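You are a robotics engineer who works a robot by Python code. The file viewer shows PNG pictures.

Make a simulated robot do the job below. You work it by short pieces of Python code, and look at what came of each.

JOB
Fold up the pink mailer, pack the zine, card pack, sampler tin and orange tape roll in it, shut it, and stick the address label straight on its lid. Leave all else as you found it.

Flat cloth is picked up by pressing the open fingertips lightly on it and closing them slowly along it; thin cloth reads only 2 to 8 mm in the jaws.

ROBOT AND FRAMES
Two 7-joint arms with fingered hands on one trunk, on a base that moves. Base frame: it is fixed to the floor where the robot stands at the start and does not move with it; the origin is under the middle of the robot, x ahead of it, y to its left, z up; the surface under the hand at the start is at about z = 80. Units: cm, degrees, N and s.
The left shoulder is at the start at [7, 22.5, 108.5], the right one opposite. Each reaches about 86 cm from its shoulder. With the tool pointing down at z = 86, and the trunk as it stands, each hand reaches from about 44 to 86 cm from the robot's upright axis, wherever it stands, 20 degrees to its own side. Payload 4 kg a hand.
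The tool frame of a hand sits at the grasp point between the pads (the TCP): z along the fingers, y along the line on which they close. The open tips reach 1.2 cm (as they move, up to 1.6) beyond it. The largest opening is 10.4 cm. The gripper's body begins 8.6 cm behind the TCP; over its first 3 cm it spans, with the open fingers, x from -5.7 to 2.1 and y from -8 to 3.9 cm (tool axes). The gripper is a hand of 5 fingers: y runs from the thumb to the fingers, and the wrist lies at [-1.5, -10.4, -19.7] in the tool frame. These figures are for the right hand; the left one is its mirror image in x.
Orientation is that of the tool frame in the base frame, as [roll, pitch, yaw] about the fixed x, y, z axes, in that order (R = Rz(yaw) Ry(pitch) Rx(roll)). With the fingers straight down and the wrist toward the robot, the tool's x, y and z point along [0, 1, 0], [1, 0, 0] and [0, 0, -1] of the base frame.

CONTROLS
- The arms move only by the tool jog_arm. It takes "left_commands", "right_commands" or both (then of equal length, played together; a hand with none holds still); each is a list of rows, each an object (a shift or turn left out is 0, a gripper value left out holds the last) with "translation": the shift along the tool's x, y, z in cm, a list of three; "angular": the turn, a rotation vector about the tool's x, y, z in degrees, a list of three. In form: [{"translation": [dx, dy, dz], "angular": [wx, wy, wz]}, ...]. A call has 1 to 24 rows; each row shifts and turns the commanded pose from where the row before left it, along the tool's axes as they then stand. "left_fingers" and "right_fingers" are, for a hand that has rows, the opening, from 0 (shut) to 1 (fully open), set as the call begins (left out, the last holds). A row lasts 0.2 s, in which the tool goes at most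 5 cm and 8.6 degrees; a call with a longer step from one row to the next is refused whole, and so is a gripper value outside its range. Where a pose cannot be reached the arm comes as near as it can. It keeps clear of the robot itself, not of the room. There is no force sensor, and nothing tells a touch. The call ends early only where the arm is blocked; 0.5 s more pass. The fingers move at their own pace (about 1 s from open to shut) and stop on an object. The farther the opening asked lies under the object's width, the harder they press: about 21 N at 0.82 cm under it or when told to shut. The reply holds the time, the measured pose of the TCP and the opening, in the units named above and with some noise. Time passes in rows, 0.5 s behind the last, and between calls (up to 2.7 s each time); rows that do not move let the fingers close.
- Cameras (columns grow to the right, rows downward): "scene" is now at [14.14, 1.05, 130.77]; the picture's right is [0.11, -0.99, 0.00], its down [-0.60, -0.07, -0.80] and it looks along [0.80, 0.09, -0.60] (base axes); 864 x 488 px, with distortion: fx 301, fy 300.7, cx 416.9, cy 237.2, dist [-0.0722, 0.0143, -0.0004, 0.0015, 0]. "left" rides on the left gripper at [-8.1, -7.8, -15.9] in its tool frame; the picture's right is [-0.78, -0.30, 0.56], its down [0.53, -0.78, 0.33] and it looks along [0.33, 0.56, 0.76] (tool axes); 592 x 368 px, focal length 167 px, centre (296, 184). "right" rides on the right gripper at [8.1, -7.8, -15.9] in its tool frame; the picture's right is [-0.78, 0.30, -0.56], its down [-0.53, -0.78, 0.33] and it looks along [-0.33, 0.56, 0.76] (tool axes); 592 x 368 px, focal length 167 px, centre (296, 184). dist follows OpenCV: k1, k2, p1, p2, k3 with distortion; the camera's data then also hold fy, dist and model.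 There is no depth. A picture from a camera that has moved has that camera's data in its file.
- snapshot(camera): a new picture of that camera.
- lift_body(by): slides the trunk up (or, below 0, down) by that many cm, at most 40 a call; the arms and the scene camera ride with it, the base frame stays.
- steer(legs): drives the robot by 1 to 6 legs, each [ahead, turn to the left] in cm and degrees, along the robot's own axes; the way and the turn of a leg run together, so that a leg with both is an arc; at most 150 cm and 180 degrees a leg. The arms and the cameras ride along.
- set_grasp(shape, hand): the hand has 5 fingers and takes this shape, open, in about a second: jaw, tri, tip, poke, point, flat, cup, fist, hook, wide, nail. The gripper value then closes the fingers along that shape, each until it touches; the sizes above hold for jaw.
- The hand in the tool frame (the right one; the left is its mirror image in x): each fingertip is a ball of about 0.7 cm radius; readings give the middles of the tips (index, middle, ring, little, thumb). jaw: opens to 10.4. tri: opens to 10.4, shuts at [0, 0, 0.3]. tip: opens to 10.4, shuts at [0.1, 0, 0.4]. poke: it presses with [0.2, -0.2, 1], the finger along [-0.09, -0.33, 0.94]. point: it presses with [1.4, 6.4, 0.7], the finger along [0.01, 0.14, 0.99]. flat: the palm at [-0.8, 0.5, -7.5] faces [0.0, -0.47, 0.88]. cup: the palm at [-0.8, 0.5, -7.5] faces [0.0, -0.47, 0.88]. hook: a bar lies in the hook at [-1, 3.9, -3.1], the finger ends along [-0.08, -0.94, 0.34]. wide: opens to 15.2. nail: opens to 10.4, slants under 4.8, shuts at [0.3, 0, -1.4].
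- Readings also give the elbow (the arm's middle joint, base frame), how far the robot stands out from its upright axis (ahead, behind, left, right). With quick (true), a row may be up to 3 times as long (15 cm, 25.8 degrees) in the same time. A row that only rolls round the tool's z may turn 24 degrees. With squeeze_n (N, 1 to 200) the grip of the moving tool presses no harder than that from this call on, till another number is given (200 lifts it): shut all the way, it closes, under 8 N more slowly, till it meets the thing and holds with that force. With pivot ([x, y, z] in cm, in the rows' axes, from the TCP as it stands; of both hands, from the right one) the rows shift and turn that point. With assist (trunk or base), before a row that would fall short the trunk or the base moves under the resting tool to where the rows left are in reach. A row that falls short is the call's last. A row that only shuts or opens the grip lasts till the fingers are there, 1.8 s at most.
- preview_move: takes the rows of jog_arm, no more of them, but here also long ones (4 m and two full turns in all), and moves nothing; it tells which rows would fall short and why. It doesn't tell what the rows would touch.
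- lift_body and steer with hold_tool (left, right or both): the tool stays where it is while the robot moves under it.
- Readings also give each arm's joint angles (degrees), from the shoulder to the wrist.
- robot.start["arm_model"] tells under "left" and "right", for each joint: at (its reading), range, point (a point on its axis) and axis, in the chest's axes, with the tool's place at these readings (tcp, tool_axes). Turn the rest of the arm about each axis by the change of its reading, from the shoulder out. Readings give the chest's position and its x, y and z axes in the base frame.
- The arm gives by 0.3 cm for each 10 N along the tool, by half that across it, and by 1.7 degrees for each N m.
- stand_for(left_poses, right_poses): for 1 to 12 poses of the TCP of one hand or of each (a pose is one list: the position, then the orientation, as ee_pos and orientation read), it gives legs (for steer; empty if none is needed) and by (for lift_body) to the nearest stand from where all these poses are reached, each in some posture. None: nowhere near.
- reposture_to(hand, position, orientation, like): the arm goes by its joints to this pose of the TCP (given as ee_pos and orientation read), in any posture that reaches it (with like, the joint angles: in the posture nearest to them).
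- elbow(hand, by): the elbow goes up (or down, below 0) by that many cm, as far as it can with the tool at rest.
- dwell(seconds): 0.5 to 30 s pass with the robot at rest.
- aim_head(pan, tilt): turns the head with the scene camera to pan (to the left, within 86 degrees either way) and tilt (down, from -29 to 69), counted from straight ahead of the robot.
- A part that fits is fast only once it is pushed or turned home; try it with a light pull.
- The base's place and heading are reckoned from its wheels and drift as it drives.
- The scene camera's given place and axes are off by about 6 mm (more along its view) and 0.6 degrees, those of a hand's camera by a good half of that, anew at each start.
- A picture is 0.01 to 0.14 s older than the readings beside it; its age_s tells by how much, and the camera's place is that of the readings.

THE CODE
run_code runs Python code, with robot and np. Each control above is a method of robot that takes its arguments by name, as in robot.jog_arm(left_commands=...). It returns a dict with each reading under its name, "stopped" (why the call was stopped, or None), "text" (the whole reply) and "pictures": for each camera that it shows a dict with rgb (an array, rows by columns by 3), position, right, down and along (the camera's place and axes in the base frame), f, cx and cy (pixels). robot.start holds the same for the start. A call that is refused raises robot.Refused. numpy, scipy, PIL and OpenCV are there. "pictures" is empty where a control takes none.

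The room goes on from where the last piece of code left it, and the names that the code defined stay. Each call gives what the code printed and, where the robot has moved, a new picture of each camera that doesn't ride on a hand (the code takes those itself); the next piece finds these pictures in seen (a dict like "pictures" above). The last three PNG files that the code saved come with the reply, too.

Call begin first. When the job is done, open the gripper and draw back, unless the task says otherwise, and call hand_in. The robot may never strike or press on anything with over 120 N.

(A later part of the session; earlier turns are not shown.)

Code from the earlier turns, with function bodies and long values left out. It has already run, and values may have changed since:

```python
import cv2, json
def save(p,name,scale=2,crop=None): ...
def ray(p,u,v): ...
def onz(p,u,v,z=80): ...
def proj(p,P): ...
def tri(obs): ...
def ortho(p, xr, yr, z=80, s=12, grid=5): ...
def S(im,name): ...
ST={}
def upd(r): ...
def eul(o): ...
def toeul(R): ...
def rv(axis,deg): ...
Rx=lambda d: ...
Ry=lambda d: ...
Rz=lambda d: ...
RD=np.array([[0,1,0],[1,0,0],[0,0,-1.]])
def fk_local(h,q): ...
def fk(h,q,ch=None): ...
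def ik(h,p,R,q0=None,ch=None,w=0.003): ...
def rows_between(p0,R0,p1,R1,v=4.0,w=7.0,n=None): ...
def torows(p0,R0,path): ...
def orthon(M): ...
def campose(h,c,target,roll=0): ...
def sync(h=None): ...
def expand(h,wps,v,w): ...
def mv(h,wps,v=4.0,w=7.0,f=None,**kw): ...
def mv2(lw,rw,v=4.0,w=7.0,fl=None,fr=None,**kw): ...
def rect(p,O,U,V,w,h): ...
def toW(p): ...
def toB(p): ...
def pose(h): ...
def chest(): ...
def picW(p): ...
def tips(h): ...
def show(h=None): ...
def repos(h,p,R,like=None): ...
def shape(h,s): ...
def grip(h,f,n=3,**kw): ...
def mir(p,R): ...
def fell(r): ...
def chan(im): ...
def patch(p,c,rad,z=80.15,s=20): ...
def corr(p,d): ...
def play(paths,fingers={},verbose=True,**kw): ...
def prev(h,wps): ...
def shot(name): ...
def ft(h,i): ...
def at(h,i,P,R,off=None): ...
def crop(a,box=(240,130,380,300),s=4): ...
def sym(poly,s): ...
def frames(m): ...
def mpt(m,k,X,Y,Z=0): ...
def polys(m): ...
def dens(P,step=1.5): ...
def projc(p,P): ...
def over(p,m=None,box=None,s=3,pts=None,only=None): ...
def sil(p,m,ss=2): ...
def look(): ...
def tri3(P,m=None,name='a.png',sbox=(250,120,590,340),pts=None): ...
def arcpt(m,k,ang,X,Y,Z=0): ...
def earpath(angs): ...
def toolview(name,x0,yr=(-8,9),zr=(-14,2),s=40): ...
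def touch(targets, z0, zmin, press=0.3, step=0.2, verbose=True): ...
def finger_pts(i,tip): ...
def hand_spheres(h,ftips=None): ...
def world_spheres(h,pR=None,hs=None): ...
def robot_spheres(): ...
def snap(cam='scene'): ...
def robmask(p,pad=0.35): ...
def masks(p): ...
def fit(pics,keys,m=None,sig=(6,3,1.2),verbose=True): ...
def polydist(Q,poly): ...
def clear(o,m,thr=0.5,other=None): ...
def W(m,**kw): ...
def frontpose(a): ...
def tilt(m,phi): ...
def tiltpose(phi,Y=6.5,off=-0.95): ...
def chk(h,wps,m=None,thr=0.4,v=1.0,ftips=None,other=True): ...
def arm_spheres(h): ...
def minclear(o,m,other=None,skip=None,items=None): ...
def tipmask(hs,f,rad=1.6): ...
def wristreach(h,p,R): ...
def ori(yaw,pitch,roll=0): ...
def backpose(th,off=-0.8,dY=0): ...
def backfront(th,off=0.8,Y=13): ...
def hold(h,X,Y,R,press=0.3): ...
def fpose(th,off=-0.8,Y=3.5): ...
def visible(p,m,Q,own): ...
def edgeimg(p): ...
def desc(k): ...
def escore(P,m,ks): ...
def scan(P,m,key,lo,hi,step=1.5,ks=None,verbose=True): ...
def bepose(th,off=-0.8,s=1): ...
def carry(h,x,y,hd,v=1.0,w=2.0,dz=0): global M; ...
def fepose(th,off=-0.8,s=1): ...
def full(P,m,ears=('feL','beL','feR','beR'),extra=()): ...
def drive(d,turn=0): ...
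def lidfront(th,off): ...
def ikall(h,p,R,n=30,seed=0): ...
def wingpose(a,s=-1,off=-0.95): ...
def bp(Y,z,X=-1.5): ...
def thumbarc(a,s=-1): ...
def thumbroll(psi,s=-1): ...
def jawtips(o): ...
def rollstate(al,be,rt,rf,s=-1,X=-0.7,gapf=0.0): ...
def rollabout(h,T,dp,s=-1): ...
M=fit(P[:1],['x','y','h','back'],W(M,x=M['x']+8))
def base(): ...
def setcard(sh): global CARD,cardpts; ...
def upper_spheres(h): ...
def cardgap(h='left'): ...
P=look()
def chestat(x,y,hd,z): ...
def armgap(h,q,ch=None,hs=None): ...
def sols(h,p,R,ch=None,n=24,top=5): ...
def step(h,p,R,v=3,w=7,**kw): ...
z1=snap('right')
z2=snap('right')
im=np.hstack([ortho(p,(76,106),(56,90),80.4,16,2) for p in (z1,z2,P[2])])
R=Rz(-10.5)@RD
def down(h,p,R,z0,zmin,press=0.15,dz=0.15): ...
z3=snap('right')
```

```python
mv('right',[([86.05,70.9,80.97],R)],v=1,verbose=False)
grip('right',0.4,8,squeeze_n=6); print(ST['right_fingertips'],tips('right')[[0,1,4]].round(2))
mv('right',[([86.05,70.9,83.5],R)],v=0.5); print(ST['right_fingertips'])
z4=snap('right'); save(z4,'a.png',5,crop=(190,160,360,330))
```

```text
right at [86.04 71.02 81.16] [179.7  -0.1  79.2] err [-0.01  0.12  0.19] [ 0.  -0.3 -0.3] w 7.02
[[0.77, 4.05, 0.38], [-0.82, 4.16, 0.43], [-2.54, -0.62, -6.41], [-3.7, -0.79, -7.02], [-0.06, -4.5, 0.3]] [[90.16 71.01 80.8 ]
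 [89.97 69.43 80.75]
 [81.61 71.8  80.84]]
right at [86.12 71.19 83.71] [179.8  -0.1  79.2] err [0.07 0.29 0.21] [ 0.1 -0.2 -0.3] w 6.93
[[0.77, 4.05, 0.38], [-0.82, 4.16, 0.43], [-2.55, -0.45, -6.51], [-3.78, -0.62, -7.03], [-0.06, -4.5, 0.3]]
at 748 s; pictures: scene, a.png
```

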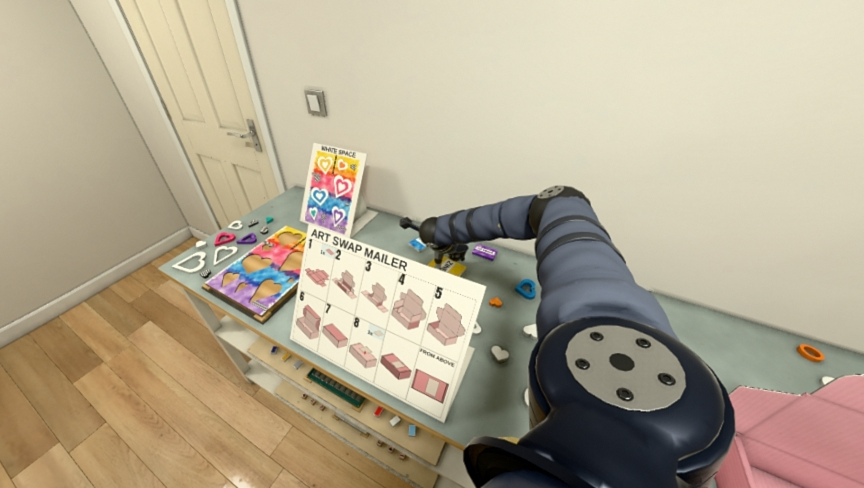

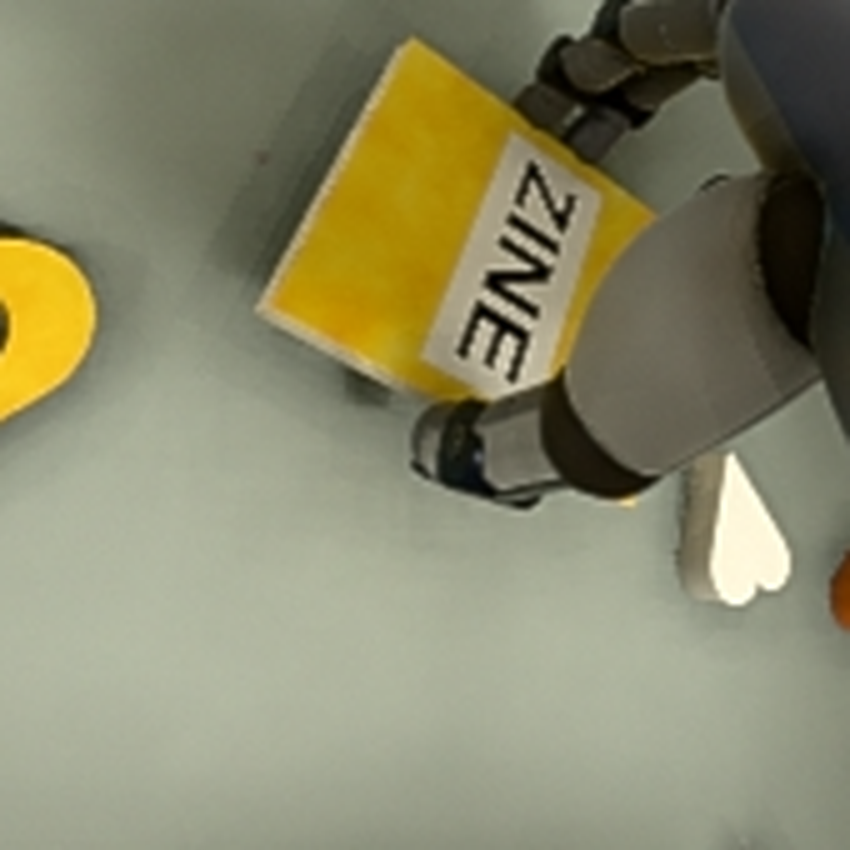

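```python
mv('right',[([86.05,70.9,92],R)],v=1.5)
wps=[([86,55,94],Rz(-20)@RD),([82,38,96],Rz(-35)@RD),([72,22,96],Rz(-55)@RD),([60,10,96],Rz(-75)@RD),([56,-2,96],Rz(-90)@RD),([56,-2,82],Rz(-90)@RD)]
print(prev('right',wps))
q=None
for p,R_ in expand('right',wps,6,10):
    q,e=ik('right',p,R_,q); print(p.round(),q.round(),round(e,2),fk('right',q)[2][3].round(),armgap('right',q))
upd(robot.aim_head(pan=-86,tilt=45))
```

```text
right at [85.97 71.   92.13] [179.8  -0.1  79.2] err [-0.08  0.1   0.13] [ 0.1 -0.2 -0.3] w 6.91
every row is in reach
[86. 66. 93.] [  84.   82. -106.   86.   52.  -73.  105.] 0.0 [ 67.  39. 124.] (11.2, 15.3)
[86. 60. 93.] [  84.   90. -106.   93.   50.  -75.  105.] 0.0 [ 67.  34. 124.] (11.5, 15.3)
[86. 55. 94.] [  84.   98. -105.   97.   50.  -75.  105.] 0.0 [ 65.  30. 125.] (12.1, 15.4)
[85. 49. 95.] [  84.  106. -105.  104.   49.  -77.  107.] 0.0 [ 63.  26. 126.] (12.2, 16.8)
[83. 44. 95.] [  83.  115. -105.  109.   48.  -78.  108.] 0.0 [ 60.  22. 126.] (13.2, 18.3)
[82. 38. 96.] [  82.  123. -104.  112.   48.  -77.  108.] 0.0 [ 57.  18. 127.] (15.6, 19.8)
[80. 34. 96.] [  81.  130. -105.  116.   48.  -78.  111.] 0.0 [ 54.  16. 128.] (16.7, 22.5)
[77. 30. 96.] [  81.  136. -107.  119.   47.  -78.  113.] 0.0 [ 51.  14. 128.] (18.5, 25.2)
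[74. 26. 96.] [  80.  143. -108.  122.   47.  -77.  115.] 0.0 [ 48.  12. 129.] (20.8, 28.0)
[72. 22. 96.] [  61.  144. -110.  123.   50.  -63.  127.] 0.0 [ 48.  14. 137.] (23.5, 30.8)
[68. 18. 96.] [  44.  144. -115.  126.   49.  -49.  143.] 0.0 [ 49.  19. 143.] (26.3, 33.6)
[64. 14. 96.] [  36.  144. -122.  127.   44.  -41.  156.] 0.0 [ 50.  21. 145.] (28.9, 36.3)
[60. 10. 96.] [  33.  144. -130.  127.   38.  -35.  166.] 0.0 [ 50.  22. 146.] (28.9, 39.1)
[59.  6. 96.] [  34.  144. -136.  122.   40.  -30.  165.] 0.0 [ 50.  21. 146.] (28.9, 39.5)
[57.  2. 96.] [  35.  143. -141.  116.   43.  -24.  165.] 0.0 [ 50.  21. 145.] (28.9, 40.0)
[56. -2. 96.] [  39.  144. -144.  109.   58.  -23.  151.] 0.98 [ 49.  19. 144.] (28.9, 39.7)
[56. -2. 91.] [  50.  144. -144.  107.   58.  -33.  148.] 2.38 [ 48.  16. 141.] (28.9, 38.4)
[56. -2. 87.] [  60.  144. -144.  103.   59.  -41.  144.] 4.23 [ 47.  14. 137.] (28.9, 36.8)
[56. -2. 82.] [  70.  144. -144.   97.   59.  -49.  139.] 6.44 [ 47.  12. 133.] (28.9, 34.8)
at 751 s; pictures: scene
```

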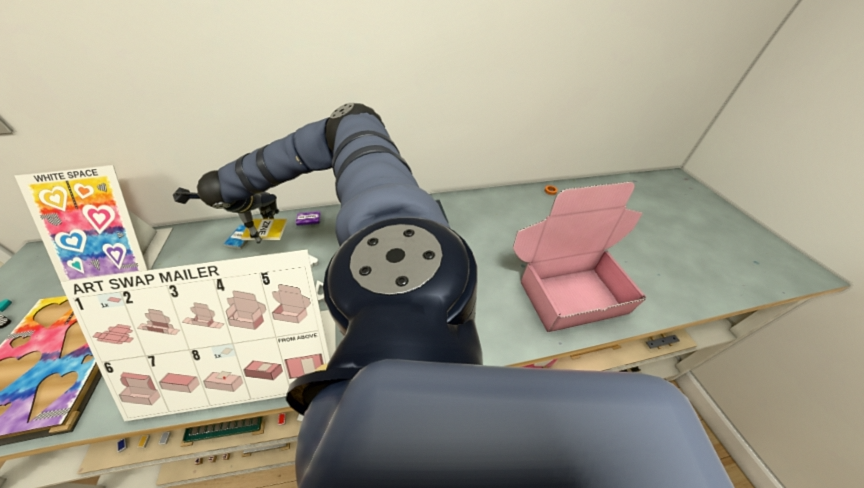

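```python
s=snap('scene'); M=fit([s],['x','y','h','lid'],W(M,x=56,y=-6.5)); M73=dict(M)
mv('right',[([85,55,95],Rz(-20)@RD),([78,36,97],Rz(-40)@RD)],v=2.5,w=5); show('right')
r=upd(robot.steer(legs=[[0,-55]],hold_tool='right')); sync(); print(r['stopped'],base(),chest()[0]); show('right'); show('left'); print(cardgap('left'),cardgap('right'))
upd(robot.aim_head(pan=-55,tilt=45))
save(snap('right'),'b.png',1.5)
```

```text
{'x': 54.64, 'y': -5.16, 'h': -1.07, 'lid': -3.22}
right at [77.93 36.16 97.09] [-179.9    0.    49.8] err [-0.07  0.16  0.09] [ 0.1  0.1 -0.2] w 6.97
right [77.93 36.16 97.09] [-179.9    0.    49.8] w 6.97 tri q [  82.2  129.4 -102.6  120.5   49.   -83.7  112.9] elb [ 54.42  16.09 126.76]
None (array([11.13, 41.81]), 18.900000000000002) [ 10.92  42.18 125.03]
right [78.   36.91 97.05] [179.7  -0.1  50.6] w 6.8 tri q [ 84.3  37.5 -96.2  88.2  50.9 -93.6 111.6] elb [ 56.83  14.48 122.35]
left [ 46.65  78.09 126.91] [179.9  -0.1  89.2] w 3.64 jaw q [106.1  62.1 -65.4 118.   92.4 -91.2  38.4] elb [ 16.32  97.79 130.95]
21.3 14.3
at 765 s; pictures: scene, b.png
```

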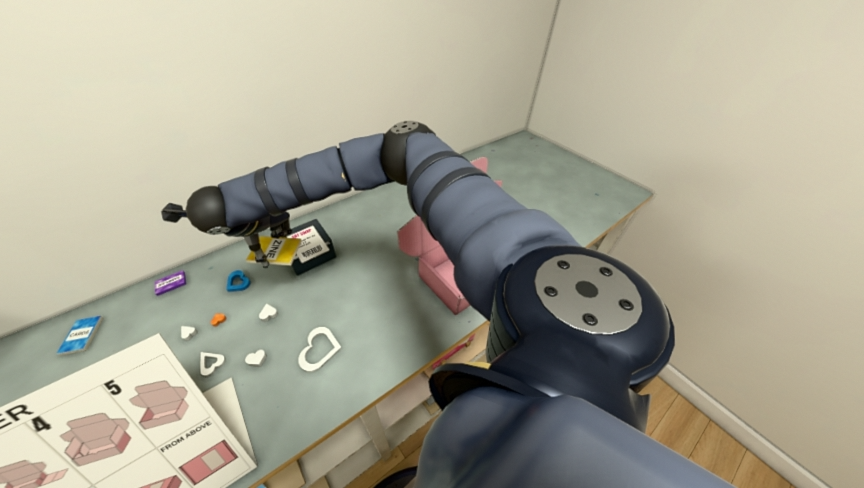

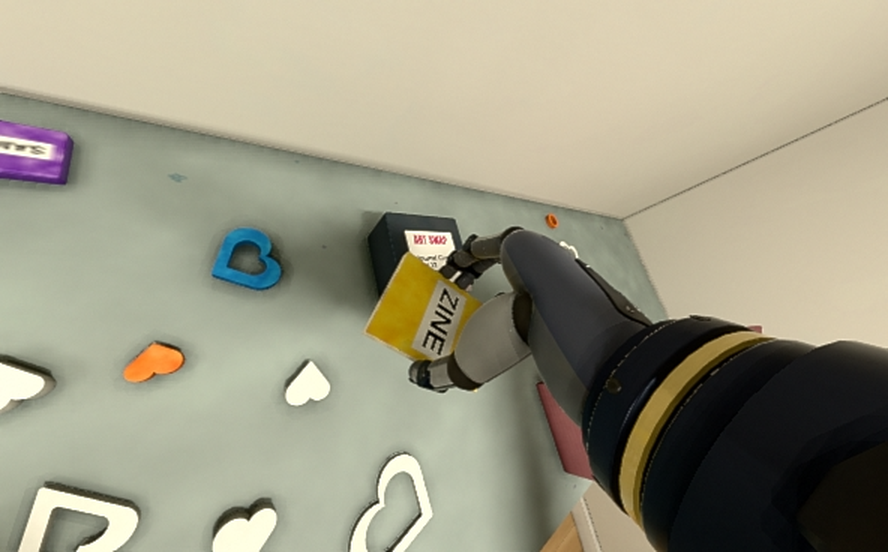

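```python
z5=snap('right'); print(ST['right_fingertips'])
S(np.hstack([cv2.resize(p['rgb'][160:330,190:360],None,fx=4,fy=4,interpolation=cv2.INTER_CUBIC) for p in (z4,z5)]),'a.png')
wps=[([62,26,97],Rz(0)@RD),([52,14,97],Rz(45)@RD),([51,0,96],Rz(89)@RD)]
print(prev('right',wps+[([55,-2,82],Rz(89)@RD)]), chk('right',wps,thr=3))
q=None
for p,R_ in expand('right',wps+[([55,-2,82],Rz(89)@RD)],8,20):
    q,e=ik('right',p,R_,q); print(p.round(),q.round(),round(e,2),fk('right',q)[2][3].round(),armgap('right',q))
```

```text
[[0.86, 4.12, 0.39], [-0.89, 4.14, 0.28], [-2.46, -0.37, -6.55], [-3.78, -0.62, -7.03], [-0.06, -4.5, 0.3]]
every row is in reach {}
[73. 33. 97.] [ 85.  51. -98. 108.  47. -89. 107.] 0.0 [ 54.   7. 123.] (13.0, 28.8)
[67. 30. 97.] [  85.   64. -100.  124.   42.  -83.   99.] 0.0 [ 49.   1. 123.] (14.9, 34.0)
[62. 26. 97.] [  84.   79. -103.  135.   38.  -73.   87.] 0.0 [ 43.  -5. 124.] (20.9, 39.0)
[59. 22. 97.] [  82.   95. -103.  139.   40.  -55.   65.] 0.0 [ 35.  -8. 125.] (28.6, 42.3)
[55. 18. 97.] [  76.  109. -100.  139.   56.  -38.   32.] 0.0 [ 27. -10. 127.] (33.2, 45.9)
[52. 14. 97.] [  80.  120. -103.  135.   89.  -35.  -17.] 0.0 [ 21. -10. 127.] (36.2, 49.5)
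[52.  9. 97.] [  89.  122. -107.  123.  110.  -49.  -53.] 0.0 [ 19.  -9. 125.] (40.3, 49.6)
[51.  5. 96.] [  94.  121. -108.  112.  120.  -63.  -77.] 0.0 [ 20. -10. 123.] (44.8, 49.9)
[51.  0. 96.] [  95.  117. -109.  100.  123.  -77.  -96.] 0.0 [ 22. -10. 123.] (45.7, 50.4)
[53. -1. 89.] [  97.  109. -124.   90.  128.  -68. -106.] 0.0 [ 27. -10. 123.] (45.7, 48.4)
[55. -2. 82.] [  93.   94. -140.   76.  150.  -58. -124.] 0.0 [ 34.  -8. 123.] (45.7, 46.4)
at 765 s; pictures: scene, a.png
```

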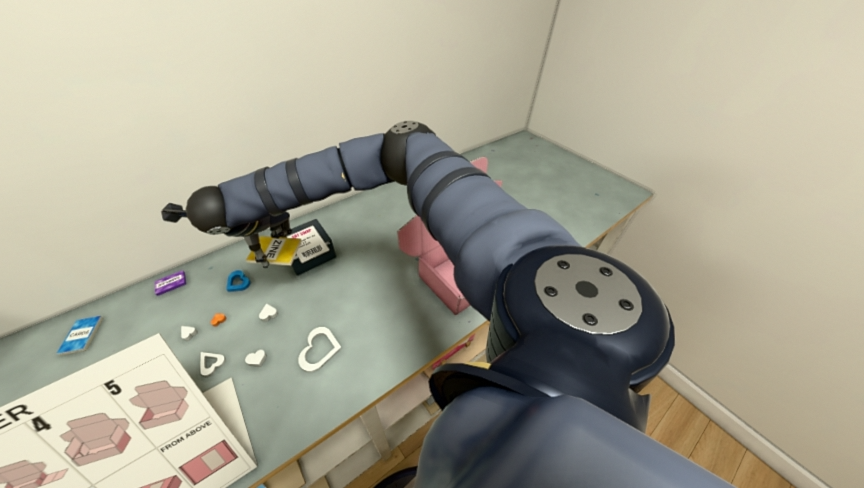

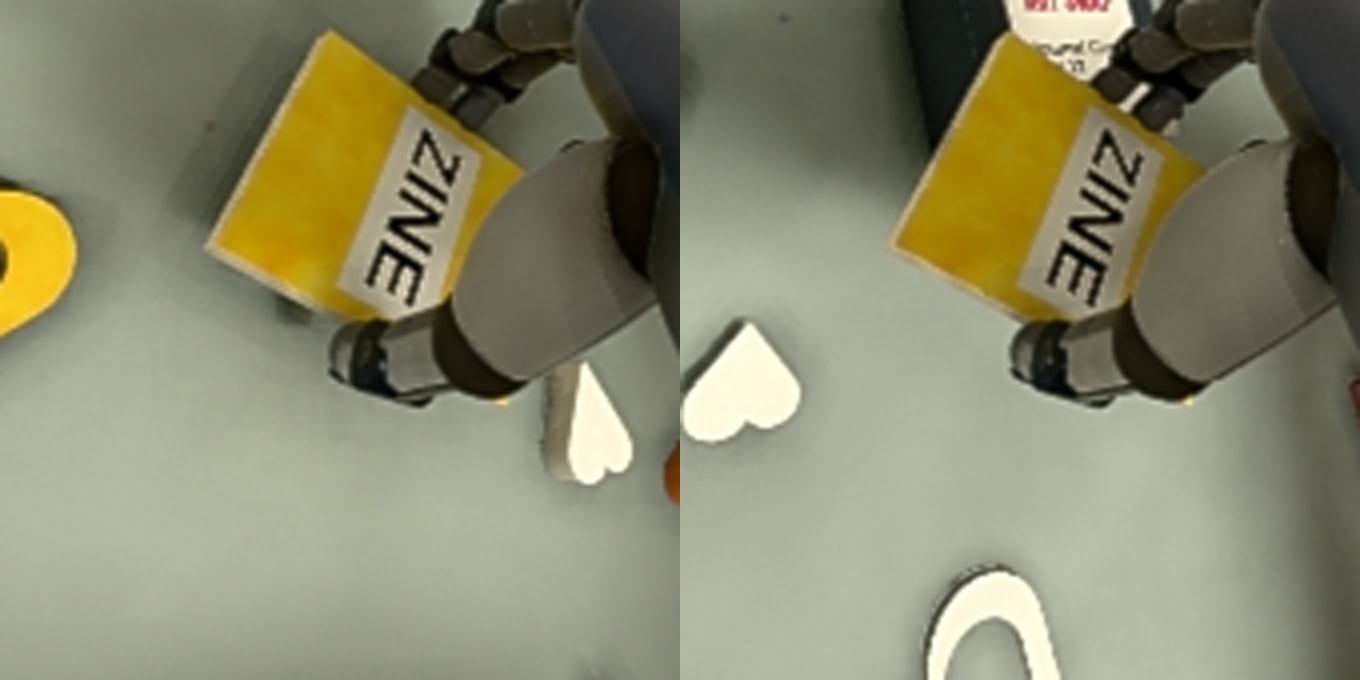

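```python
mv('right',wps,v=3,w=7); show('right')
upd(robot.aim_head(pan=-55,tilt=45))
P=[snap('scene'),snap('right')]
M=fit(P,['x','y','h','lid'],M)
save(P[1],'b.png',2)
```

```text
right at [51.06  0.08 96.  ] [179.4  -0.2 179.2] err [0.06 0.08 0.  ] [0.6 0.2 0.2] w 6.99
right [51.06  0.08 96.  ] [179.4  -0.2 179.2] w 6.99 tri q [  83.3  115.5 -103.3   99.5  129.3  -72.6  -99.4] elb [ 23.18  -9.65 126.23]
{'x': 55.66, 'y': -4.26, 'h': 0.15, 'lid': -3.51}
at 771 s; pictures: scene, b.png
```

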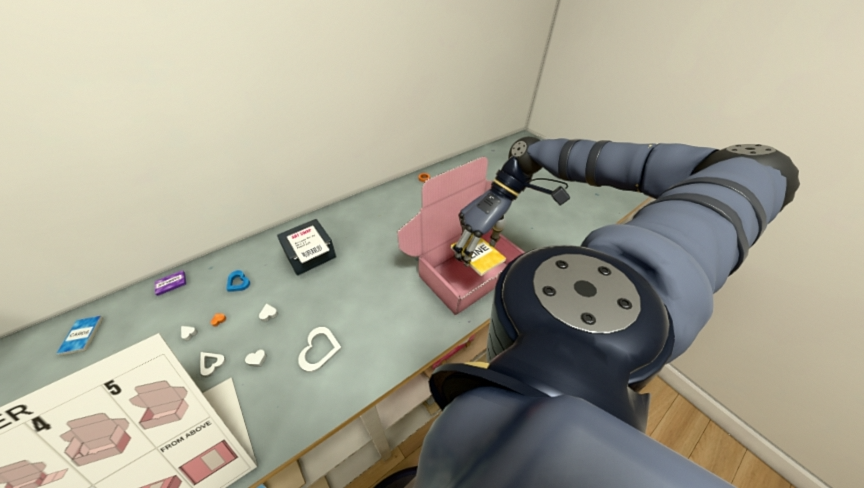

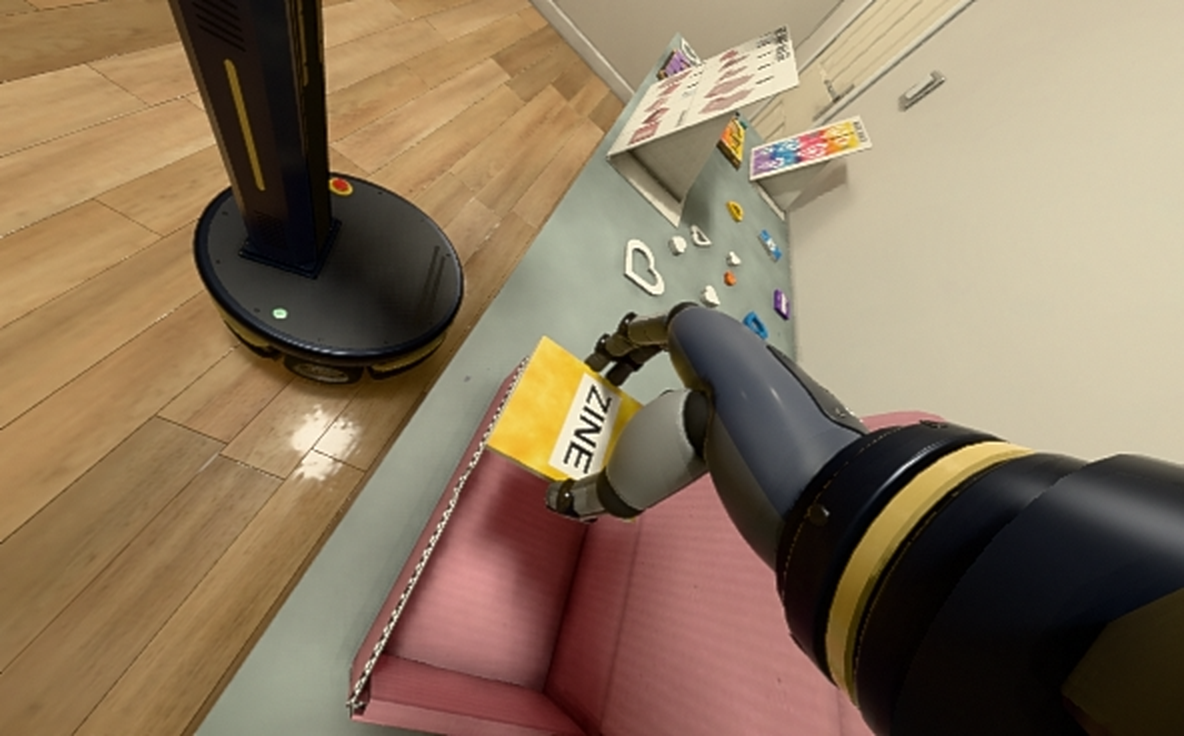

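```python
R=ori(90,0); pt=mpt(M,'base',0.4,3.2)
w1=[([pt[0],pt[1],92],R),([pt[0],pt[1],88.5],R)]
print(chk('right',w1+[([pt[0],pt[1],81.4],R)],thr=1.5), prev('right',w1+[([pt[0],pt[1],81.4],R)]))
mv('right',w1,v=2)
P=[snap('scene'),snap('right')]
M=fit(P,['x','y','h'],M)
S(over(P[0],M,(380,130,600,330),5),'a.png'); S(over(P[1],M,None,2),'b.png')
```

```text
{'sL:mid': 1.4, 'iL:mid': 1.4, 'base:idx': 0.1, 'base:mid': 0.2, 'base:thumb': 0.0, 'table:idx': 0.3, 'table:mid': 0.4, 'table:thumb': 0.3, 'lid:palm': 1.5} every row is in reach
right at [55.89 -0.95 88.6 ] [179.6   0.  180. ] err [-0.16  0.1   0.1 ] [ 0.4  0.  -0.1] w 6.97
{'x': 55.82, 'y': -4.09, 'h': 0.4}
at 773 s; pictures: scene, a.png, b.png
```

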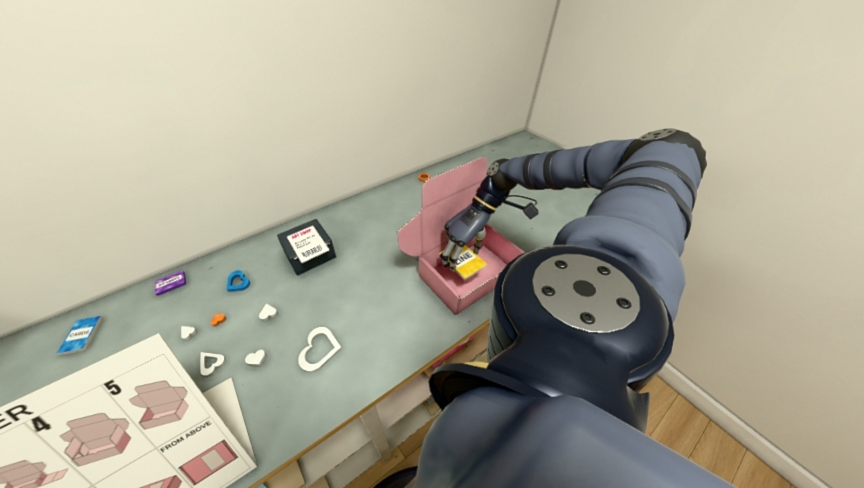

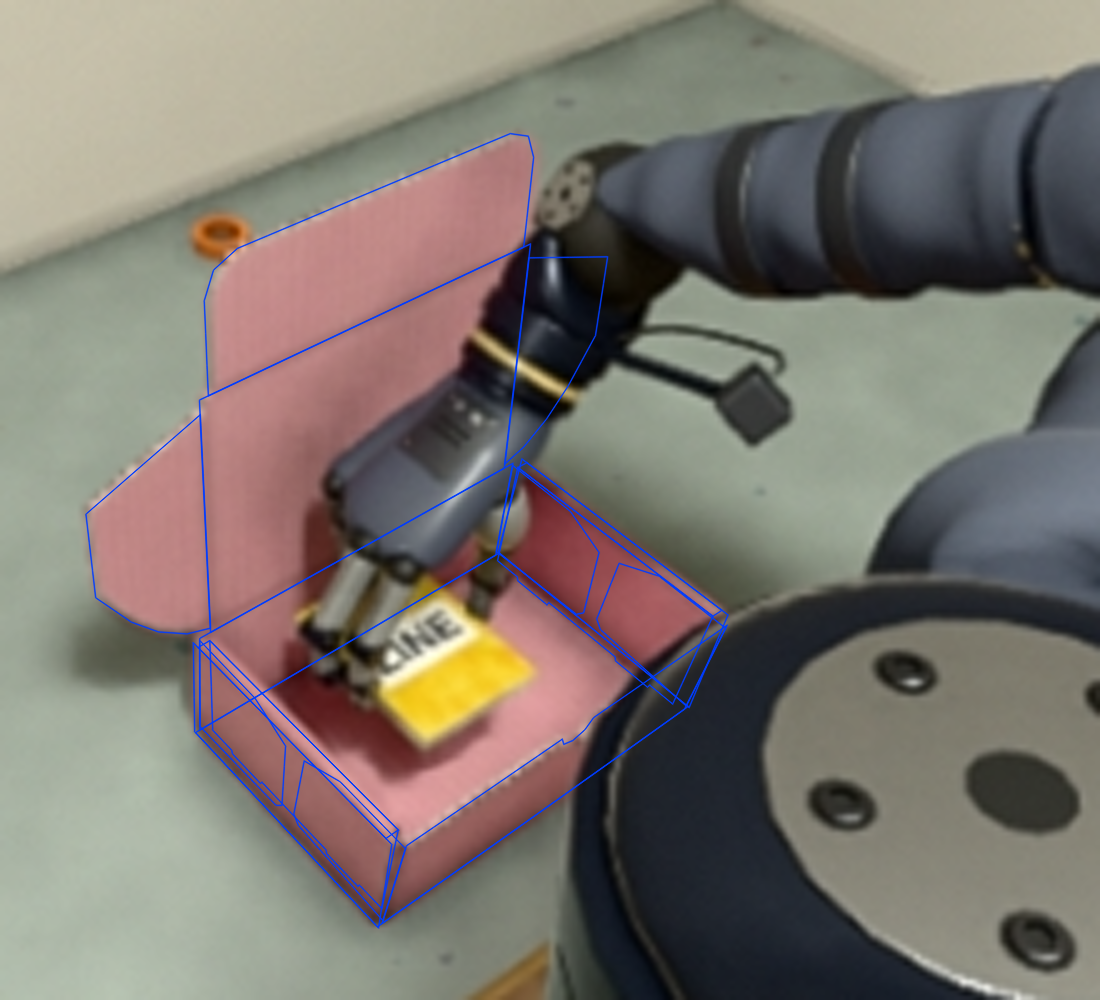

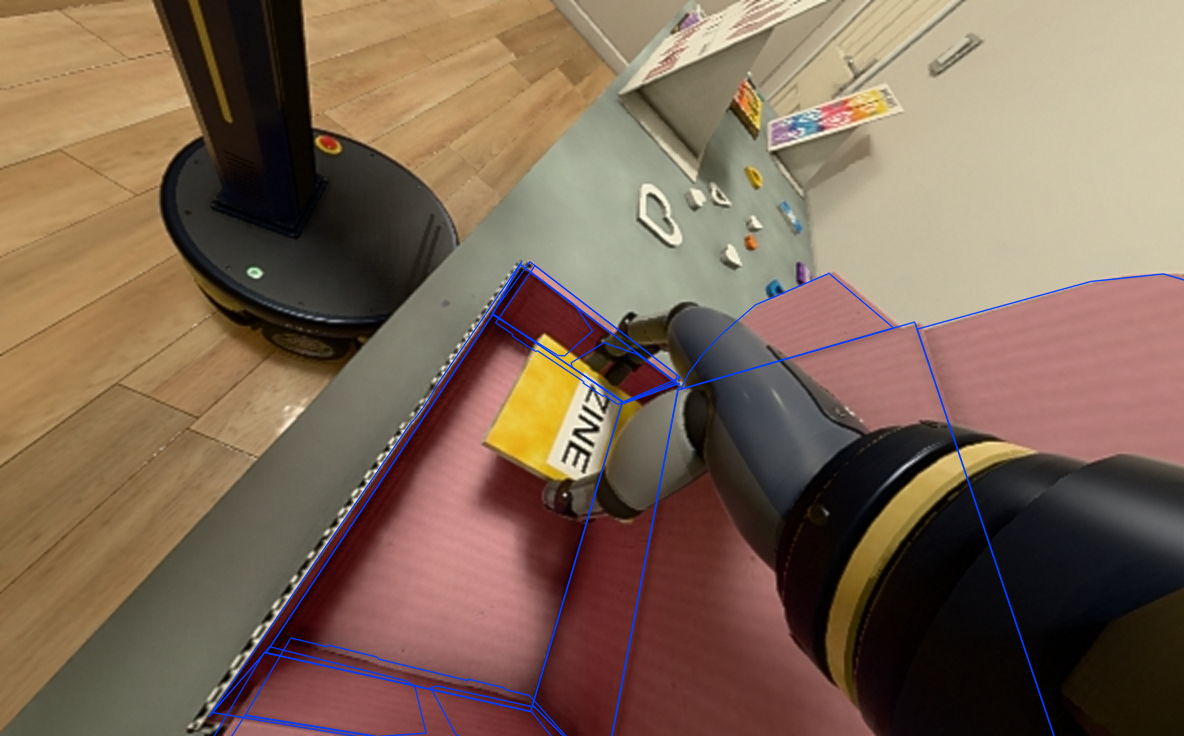

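```python
R=ori(90,0); pt=mpt(M,'base',0.2,3.2)
mv('right',[([pt[0],pt[1],83],R)],v=1.5,verbose=False)
zc=down('right',pt,R,81.9,81.2,press=0.15,dz=0.2)
grip('right',0.78,4)
mv('right',[([pt[0]-0.3,pt[1],90],R),([pt[0]-3,pt[1],96],R)],v=2)
P=[snap('scene'),snap('right')]
S(over(P[0],None,(380,130,600,330),5),'a.png'); S(over(P[1],None,None,2),'b.png')
```

```text
0.0899999999999892
(81.7, np.float64(-0.1), [81.32, 81.32, 81.35])
(81.5, np.float64(-0.11), [81.12, 81.12, 81.13])
(81.3, np.float64(0.14), [81.15, 81.16, 81.19])
(81.1, np.float64(0.29), [81.09, 81.13, 81.21])
right at [56.01 -0.98 81.42] [179.4   0.3 179.9] err [ 0.01 -0.09  0.32] [ 0.6 -0.3 -0.2] w 7.86
right at [52.99 -0.87 96.02] [179.8   0.1 180. ] err [-0.01  0.02  0.02] [ 0.2 -0.1 -0.1] w 7.87
at 782 s; pictures: scene, a.png, b.png
```

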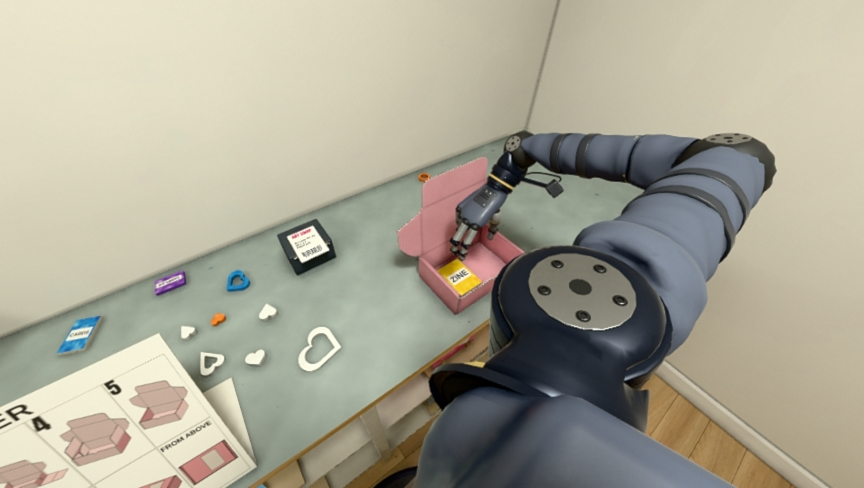

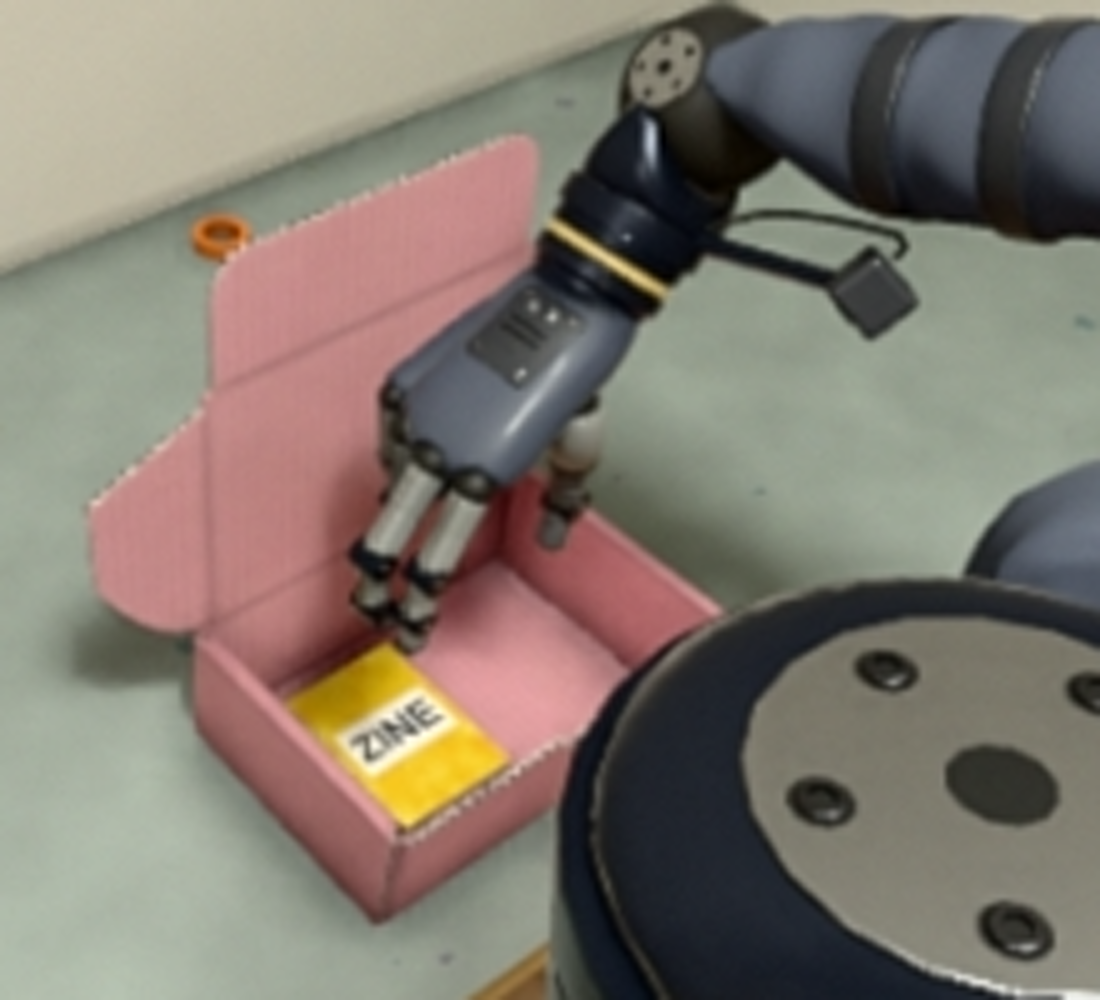

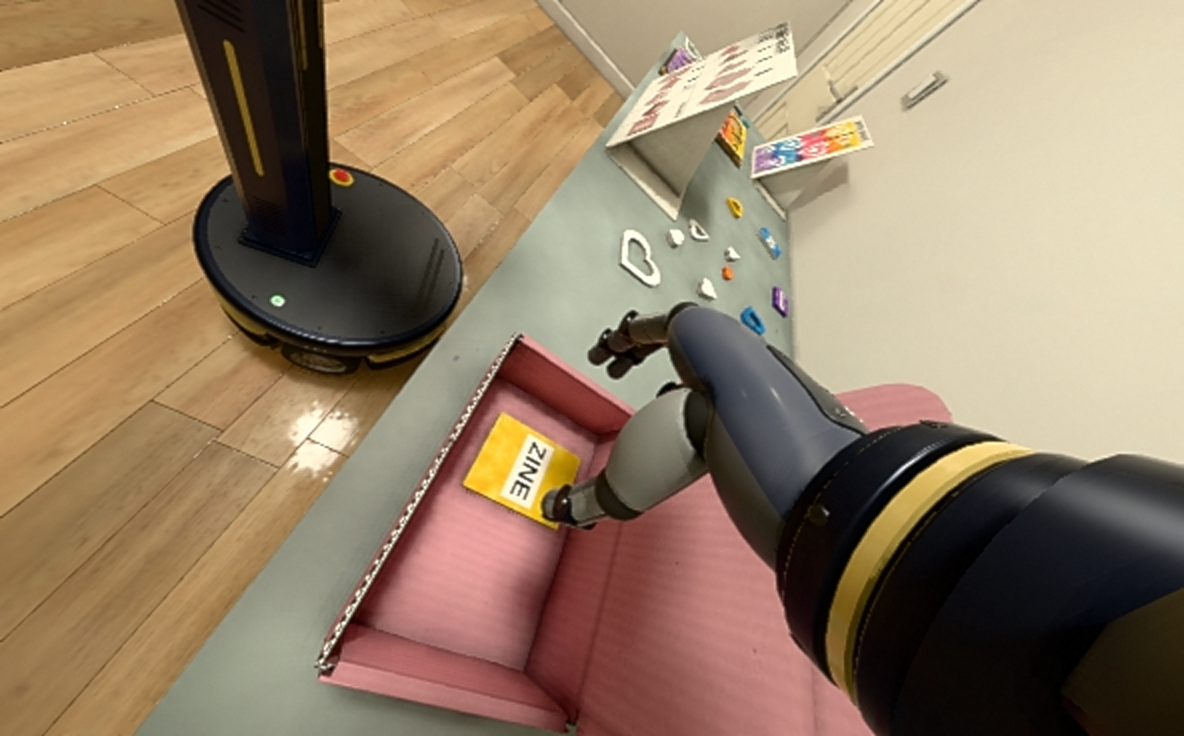

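```python
qref=np.array([75.6,67.5,-110.5,70.5,53.1,-61.1,109.])
for by in (52,58,64):
  for cz in (119,125):
    ch=chestat(13,by,75,cz)
    for nm,p,yaw,lean,q0 in [('cards',[97,83.3,81.4],68,0,[60,65,-90,40,130,-40,-50]),('cards',[97,83.3,81.4],68,10,[60,65,-90,40,130,-40,-50]),('cards',[97,83.3,81.4],-22,0,qref),('tin',[101.1,62.4,81.4],-3,0,qref)]:
        R=Rz(yaw)@Rx(lean)@RD; q,e=ik('right',np.array(p),R,q0,ch); w=np.array(p)+R@[-1.5,-10.4,-19.7]
        print(by,cz,nm,yaw,lean,w.round(),q.round(),round(e,2),fk('right',q,ch)[2][3].round(),armgap('right',q,ch))
```

```text
52 119 cards 68 0 [ 94.  73. 101.] [ 61.  63. -84.  22. 136. -44. -56.] 0.0 [ 68.  60. 111.] (0.2, 4.2)
52 119 cards 68 10 [ 98.  72. 101.] [ 59.  58. -72.   7. 135. -57. -60.] 1.77 [ 67.  62. 110.] (-1.1, 4.4)
52 119 cards -22 0 [ 87.  86. 101.] [  73.   56. -103.   34.   67.  -61.   91.] 0.0 [ 67.  65. 113.] (1.3, 4.3)
52 119 tin -3 0 [ 91.  61. 101.] [  73.   90. -113.   60.   68.  -36.   74.] 0.0 [ 69.  46. 118.] (7.7, -0.2)
52 125 cards 68 0 [ 94.  73. 101.] [ 53.  54. -73.   7. 138. -45. -66.] 1.23 [ 66.  63. 113.] (1.8, 5.3)
52 125 cards 68 10 [ 98.  72. 101.] [ 52.  55. -68.   7. 139. -51. -64.] 3.39 [ 66.  62. 113.] (2.0, 5.8)
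52 125 cards -22 0 [ 87.  86. 101.] [ 62.  42. -95.   8.  71. -53.  81.] 0.19 [ 63.  70. 113.] (0.4, 4.5)
52 125 tin -3 0 [ 91.  61. 101.] [  62.   81. -115.   51.   74.  -26.   79.] 0.01 [ 69.  50. 121.] (10.2, -0.2)
58 119 cards 68 0 [ 94.  73. 101.] [ 55.  75. -84.  37. 142. -40. -57.] 0.0 [ 69.  59. 113.] (2.1, 4.2)
58 119 cards 68 10 [ 98.  72. 101.] [ 55.  62. -75.   7. 144. -60. -65.] 0.59 [ 68.  66. 110.] (-1.1, 3.4)
58 119 cards -22 0 [ 87.  86. 101.] [  75.   68. -107.   51.   64.  -61.   98.] 0.0 [ 69.  64. 115.] (3.3, 4.3)
58 119 tin -3 0 [ 91.  61. 101.] [  73.   96. -115.   63.   70.  -31.   71.] 0.0 [ 68.  49. 119.] (6.9, -0.2)
58 125 cards 68 0 [ 94.  73. 101.] [ 47.  62. -75.  15. 147. -45. -69.] 0.01 [ 67.  64. 113.] (2.8, 4.2)
58 125 cards 68 10 [ 98.  72. 101.] [ 46.  59. -69.   7. 147. -55. -69.] 2.21 [ 67.  65. 113.] (2.0, 4.8)
58 125 cards -22 0 [ 87.  86. 101.] [  65.   61. -106.   40.   68.  -53.   97.] 0.0 [ 68.  67. 117.] (6.0, 4.3)
58 125 tin -3 0 [ 91.  61. 101.] [  61.   86. -120.   54.   77.  -19.   77.] 0.01 [ 69.  53. 122.] (10.5, -0.2)
64 119 cards 68 0 [ 94.  73. 101.] [ 49.  83. -87.  43. 154. -38. -65.] 0.0 [ 69.  61. 115.] (3.5, 4.2)
64 119 cards 68 10 [ 98.  72. 101.] [ 46.  71. -74.  16. 154. -60. -68.] 0.01 [ 69.  66. 110.] (-0.1, 2.9)
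64 119 cards -22 0 [ 87.  86. 101.] [  76.   78. -109.   62.   61.  -59.  100.] 0.0 [ 70.  65. 116.] (4.3, 4.3)
64 119 tin -3 0 [ 91.  61. 101.] [  74.  101. -120.   62.   76.  -25.   64.] 0.01 [ 67.  52. 119.] (6.9, -0.2)
64 125 cards 68 0 [ 94.  73. 101.] [ 36.  72. -75.  29. 158. -40. -73.] 0.0 [ 68.  64. 116.] (4.9, 4.2)
64 125 cards 68 10 [ 98.  72. 101.] [ 40.  63. -68.   7. 155. -59. -75.] 1.48 [ 67.  69. 113.] (2.1, 4.2)
64 125 cards -22 0 [ 87.  86. 101.] [  67.   71. -111.   53.   65.  -50.  103.] 0.0 [ 69.  68. 119.] (7.9, 4.3)
64 125 tin -3 0 [ 91.  61. 101.] [  59.   90. -126.   53.   87.  -12.   70.] 0.02 [ 69.  58. 123.] (11.0, -0.2)
at 782 s; pictures: none, as the robot has not moved
```

```python
for by in (58,64,70):
  for cz in (125,128):
    ch=chestat(13,by,75,cz)
    for nm,p,yaw,lean,pit,q0 in [('cards',[97,83.3,81.4],68,-12,0,[70,75,-100,50,130,-30,-50]),('cards',[97,83.3,81.4],-22,0,0,qref),('tin',[101.1,62.4,81.4],-3,0,8,qref),('tin',[101.1,62.4,81.4],87,-12,0,[70,75,-100,50,130,-30,-50])]:
        R=Rz(yaw)@Rx(lean)@Ry(-pit)@RD; q,e=ik('right',np.array(p),R,q0,ch); w=np.array(p)+R@[-1.5,-10.4,-19.7]
        print(by,cz,nm,yaw,lean,w.round(),q.round(),round(e,2),fk('right',q,ch)[2][3].round(),armgap('right',q,ch))
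```

```text
58 125 cards 68 -12 [ 91.  75. 101.] [ 53.  73. -95.  43. 142. -20. -57.] 0.0 [ 69.  60. 118.] (6.9, 5.9)
58 125 cards -22 0 [ 87.  86. 101.] [  65.   61. -106.   40.   68.  -53.   97.] 0.0 [ 68.  67. 117.] (6.0, 4.3)
58 125 tin -3 0 [88. 62. 99.] [  61.   87. -122.   61.   38.  -22.  116.] 0.0 [ 69.  53. 123.] (10.8, 0.2)
58 125 tin 87 -12 [ 98.  52. 101.] [  15.   70.  -46.    7.  161.  -61. -113.] 1.61 [ 67.  56. 113.] (2.5, 3.7)
58 128 cards 68 -12 [ 91.  75. 101.] [ 46.  68. -87.  35. 147. -21. -65.] 0.0 [ 68.  61. 118.] (7.2, 5.9)
58 128 cards -22 0 [ 87.  86. 101.] [  60.   56. -103.   31.   70.  -50.   95.] 0.01 [ 67.  69. 118.] (6.1, 4.3)
58 128 tin -3 0 [88. 62. 99.] [  52.   82. -120.   55.   35.  -19.  125.] 0.0 [ 69.  55. 123.] (12.0, 0.2)
58 128 tin 87 -12 [ 98.  52. 101.] [  13.   67.  -44.    7.  161.  -58. -115.] 2.58 [ 67.  56. 115.] (4.0, 4.5)
64 125 cards 68 -12 [ 91.  75. 101.] [ 45.  80. -92.  50. 157. -18. -71.] 0.01 [ 69.  62. 120.] (8.2, 5.9)
64 125 cards -22 0 [ 87.  86. 101.] [  67.   71. -111.   53.   65.  -50.  103.] 0.0 [ 69.  68. 119.] (7.9, 4.3)
64 125 tin -3 0 [88. 62. 99.] [  61.   91. -129.   61.   27.  -16.  129.] 0.01 [ 69.  57. 123.] (11.3, 0.2)
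64 125 tin 87 -12 [ 98.  52. 101.] [ 167.  116. -144.   19.  103.  -65. -109.] 2.62 [ 66.  56. 112.] (1.0, 4.6)
64 128 cards 68 -12 [ 91.  75. 101.] [ 35.  75. -82.  43. 160. -19. -76.] 0.01 [ 69.  63. 120.] (8.7, 5.9)
64 128 cards -22 0 [ 87.  86. 101.] [  61.   67. -109.   46.   67.  -47.  103.] 0.0 [ 69.  70. 120.] (9.1, 4.3)
64 128 tin -3 0 [88. 62. 99.] [  43.   85. -118.   55.   18.  -13.  145.] 0.01 [ 69.  59. 124.] (12.3, 0.2)
64 128 tin 87 -12 [ 98.  52. 101.] [ 167.  118. -144.   20.  102.  -62. -110.] 3.64 [ 65.  56. 113.] (2.2, 5.4)
70 125 cards 68 -12 [ 91.  75. 101.] [ -4.  84. -42.  53. 161. -20. -80.] 0.03 [ 69.  64. 120.] (8.3, 5.9)
70 125 cards -22 0 [ 87.  86. 101.] [  67.   79. -114.   60.   62.  -47.  106.] 0.0 [ 70.  69. 121.] (9.3, 4.3)
70 125 tin -3 0 [88. 62. 99.] [  67.   93. -144.   58.   -1.  -10.  162.] 0.03 [ 68.  62. 124.] (11.3, 0.2)
70 125 tin 87 -12 [ 98.  52. 101.] [ 167.  113. -142.    7.  105.  -68. -119.] 3.49 [ 66.  62. 113.] (2.2, 5.2)
70 128 cards 68 -12 [ 91.  75. 101.] [  4.  78. -48.  47. 161. -21. -83.] 0.01 [ 68.  65. 120.] (8.8, 5.9)
70 128 cards -22 0 [ 87.  86. 101.] [  62.   75. -114.   55.   65.  -43.  107.] 0.0 [ 69.  71. 122.] (10.7, 4.3)
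70 128 tin -3 0 [88. 62. 99.] [-15.  85. -63.  52.  -7.  -9. 169.] 0.06 [ 68.  62. 124.] (11.8, 0.2)
70 128 tin 87 -12 [ 98.  52. 101.] [ 167.  116. -144.    8.  106.  -65. -120.] 4.43 [ 66.  62. 115.] (3.6, 5.9)
at 782 s; pictures: none, as the robot has not moved
```

```python
wps=[([52,12,100],Rz(45)@RD),([62,26,103],Rz(10)@RD),([80,40,106],Rz(0)@RD)]
print(prev('right',wps), chk('right',wps,thr=3))
mv('right',wps,v=4,w=8); show('right'); print(cardgap('right'))
r=upd(robot.steer(legs=[[0,66]],hold_tool='right')); sync(); print(r['stopped'],base(),chest()[0]); show('right'); print(cardgap('left'),cardgap('right'))
upd(robot.aim_head(pan=-70,tilt=40))
```

```text
every row is in reach {}
right at [ 79.78  40.1  106.1 ] [-179.9   -0.2   90.4] err [-0.22  0.1   0.1 ] [0.2 0.1 0.4] w 7.87
right [ 79.78  40.1  106.1 ] [-179.9   -0.2   90.4] w 7.87 tri q [ 74.7  42.  -66.9  92.6  45.8 -86.4  62.9] elb [ 55.24  11.59 119.04]
18.4
None (array([11.13, 42.18]), 71.6) [ 10.98  42.03 125.38]
right [ 79.74  38.76 106.03] [179.9  -0.2  89.1] w 7.87 tri q [ 65.7 137.3 -83.6 121.   63.  -55.2  72.8] elb [ 50.58  14.43 134.61]
55.4 18.8
at 795 s; pictures: scene
```

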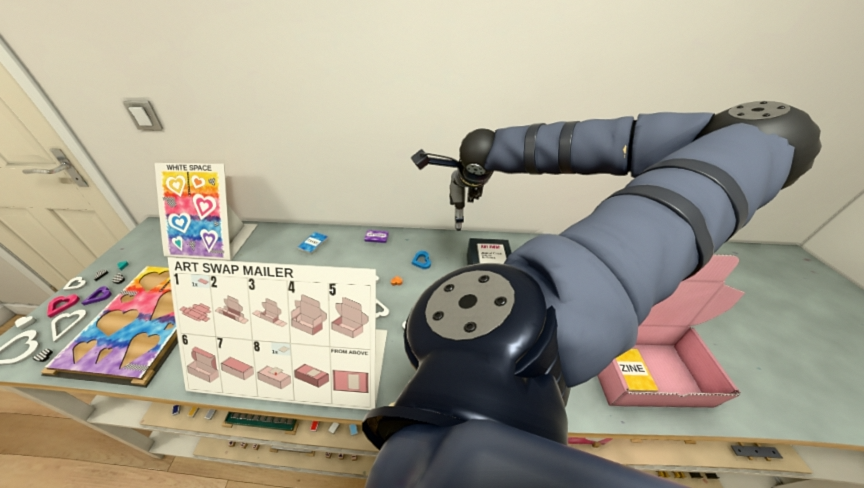

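```python
print(r['text'][-600:])
mv('right',[([84,62,108],Rz(20)@RD)],v=4); show('right'); print(cardgap('right'))
r=upd(robot.steer(legs=[[0,14],[20,0],[0,-10]])); sync(); print(r['stopped'],base(),chest()[0]); show('right'); print(cardgap('left'),cardgap('right'))
c1=snap('right'); save(c1,'b.png',1.5)
```

```text
ght_orientation: [179.9, -0.2, 96.3]
right_width: 7.87
right_shape: tri
right_fingertips: [[0.95, 4.72, 0.45], [-0.81, 4.79, 0.43], [-2.43, -0.69, -5.61], [-3.65, -0.84, -6.18], [0.05, -4.81, 0.28]]
right_joint angles: [65.7, 137.3, -83.6, 121.0, 63.0, -55.2, 72.8]
right_elbow: [46.87, 28.46, 134.61]
trunk travel left (down, up): [-74.8, 19.2]
robot x, y, heading: [4.26, 51.04, 78.8]
stands out: [51.9, 27.0, 58.3, 73.9]
chest position: [4.13, 50.88, 125.38]
chest axes: [[0.1949, 0.9808, 0.0001], [-0.9808, 0.1949, -0.0001], [-0.0001, -0.0001, 1.0]]
head pan, tilt: [-55.1, 45.0]
cut short: leg 1
right at [ 84.19  62.08 107.94] [-179.8    0.3  109.8] err [ 0.19  0.08 -0.06] [-0.4  0.1 -0.2] w 7.87
right [ 84.19  62.08 107.94] [-179.8    0.3  109.8] w 7.87 tri q [ 60.9 101.  -61.7 102.3  63.4 -68.4  60.8] elb [ 64.54  27.77 128.64]
18.2
None (array([12.58, 62.37]), 75.5) [ 12.58  62.34 125.24]
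right [ 84.17  87.2  107.89] [-179.9    0.2  113.7] w 7.87 tri q [ 60.8 101.  -61.7 102.4  63.4 -68.3  61. ] elb [ 66.81  51.81 128.46]
59.8 15.3
at 801 s; pictures: scene, b.png
```

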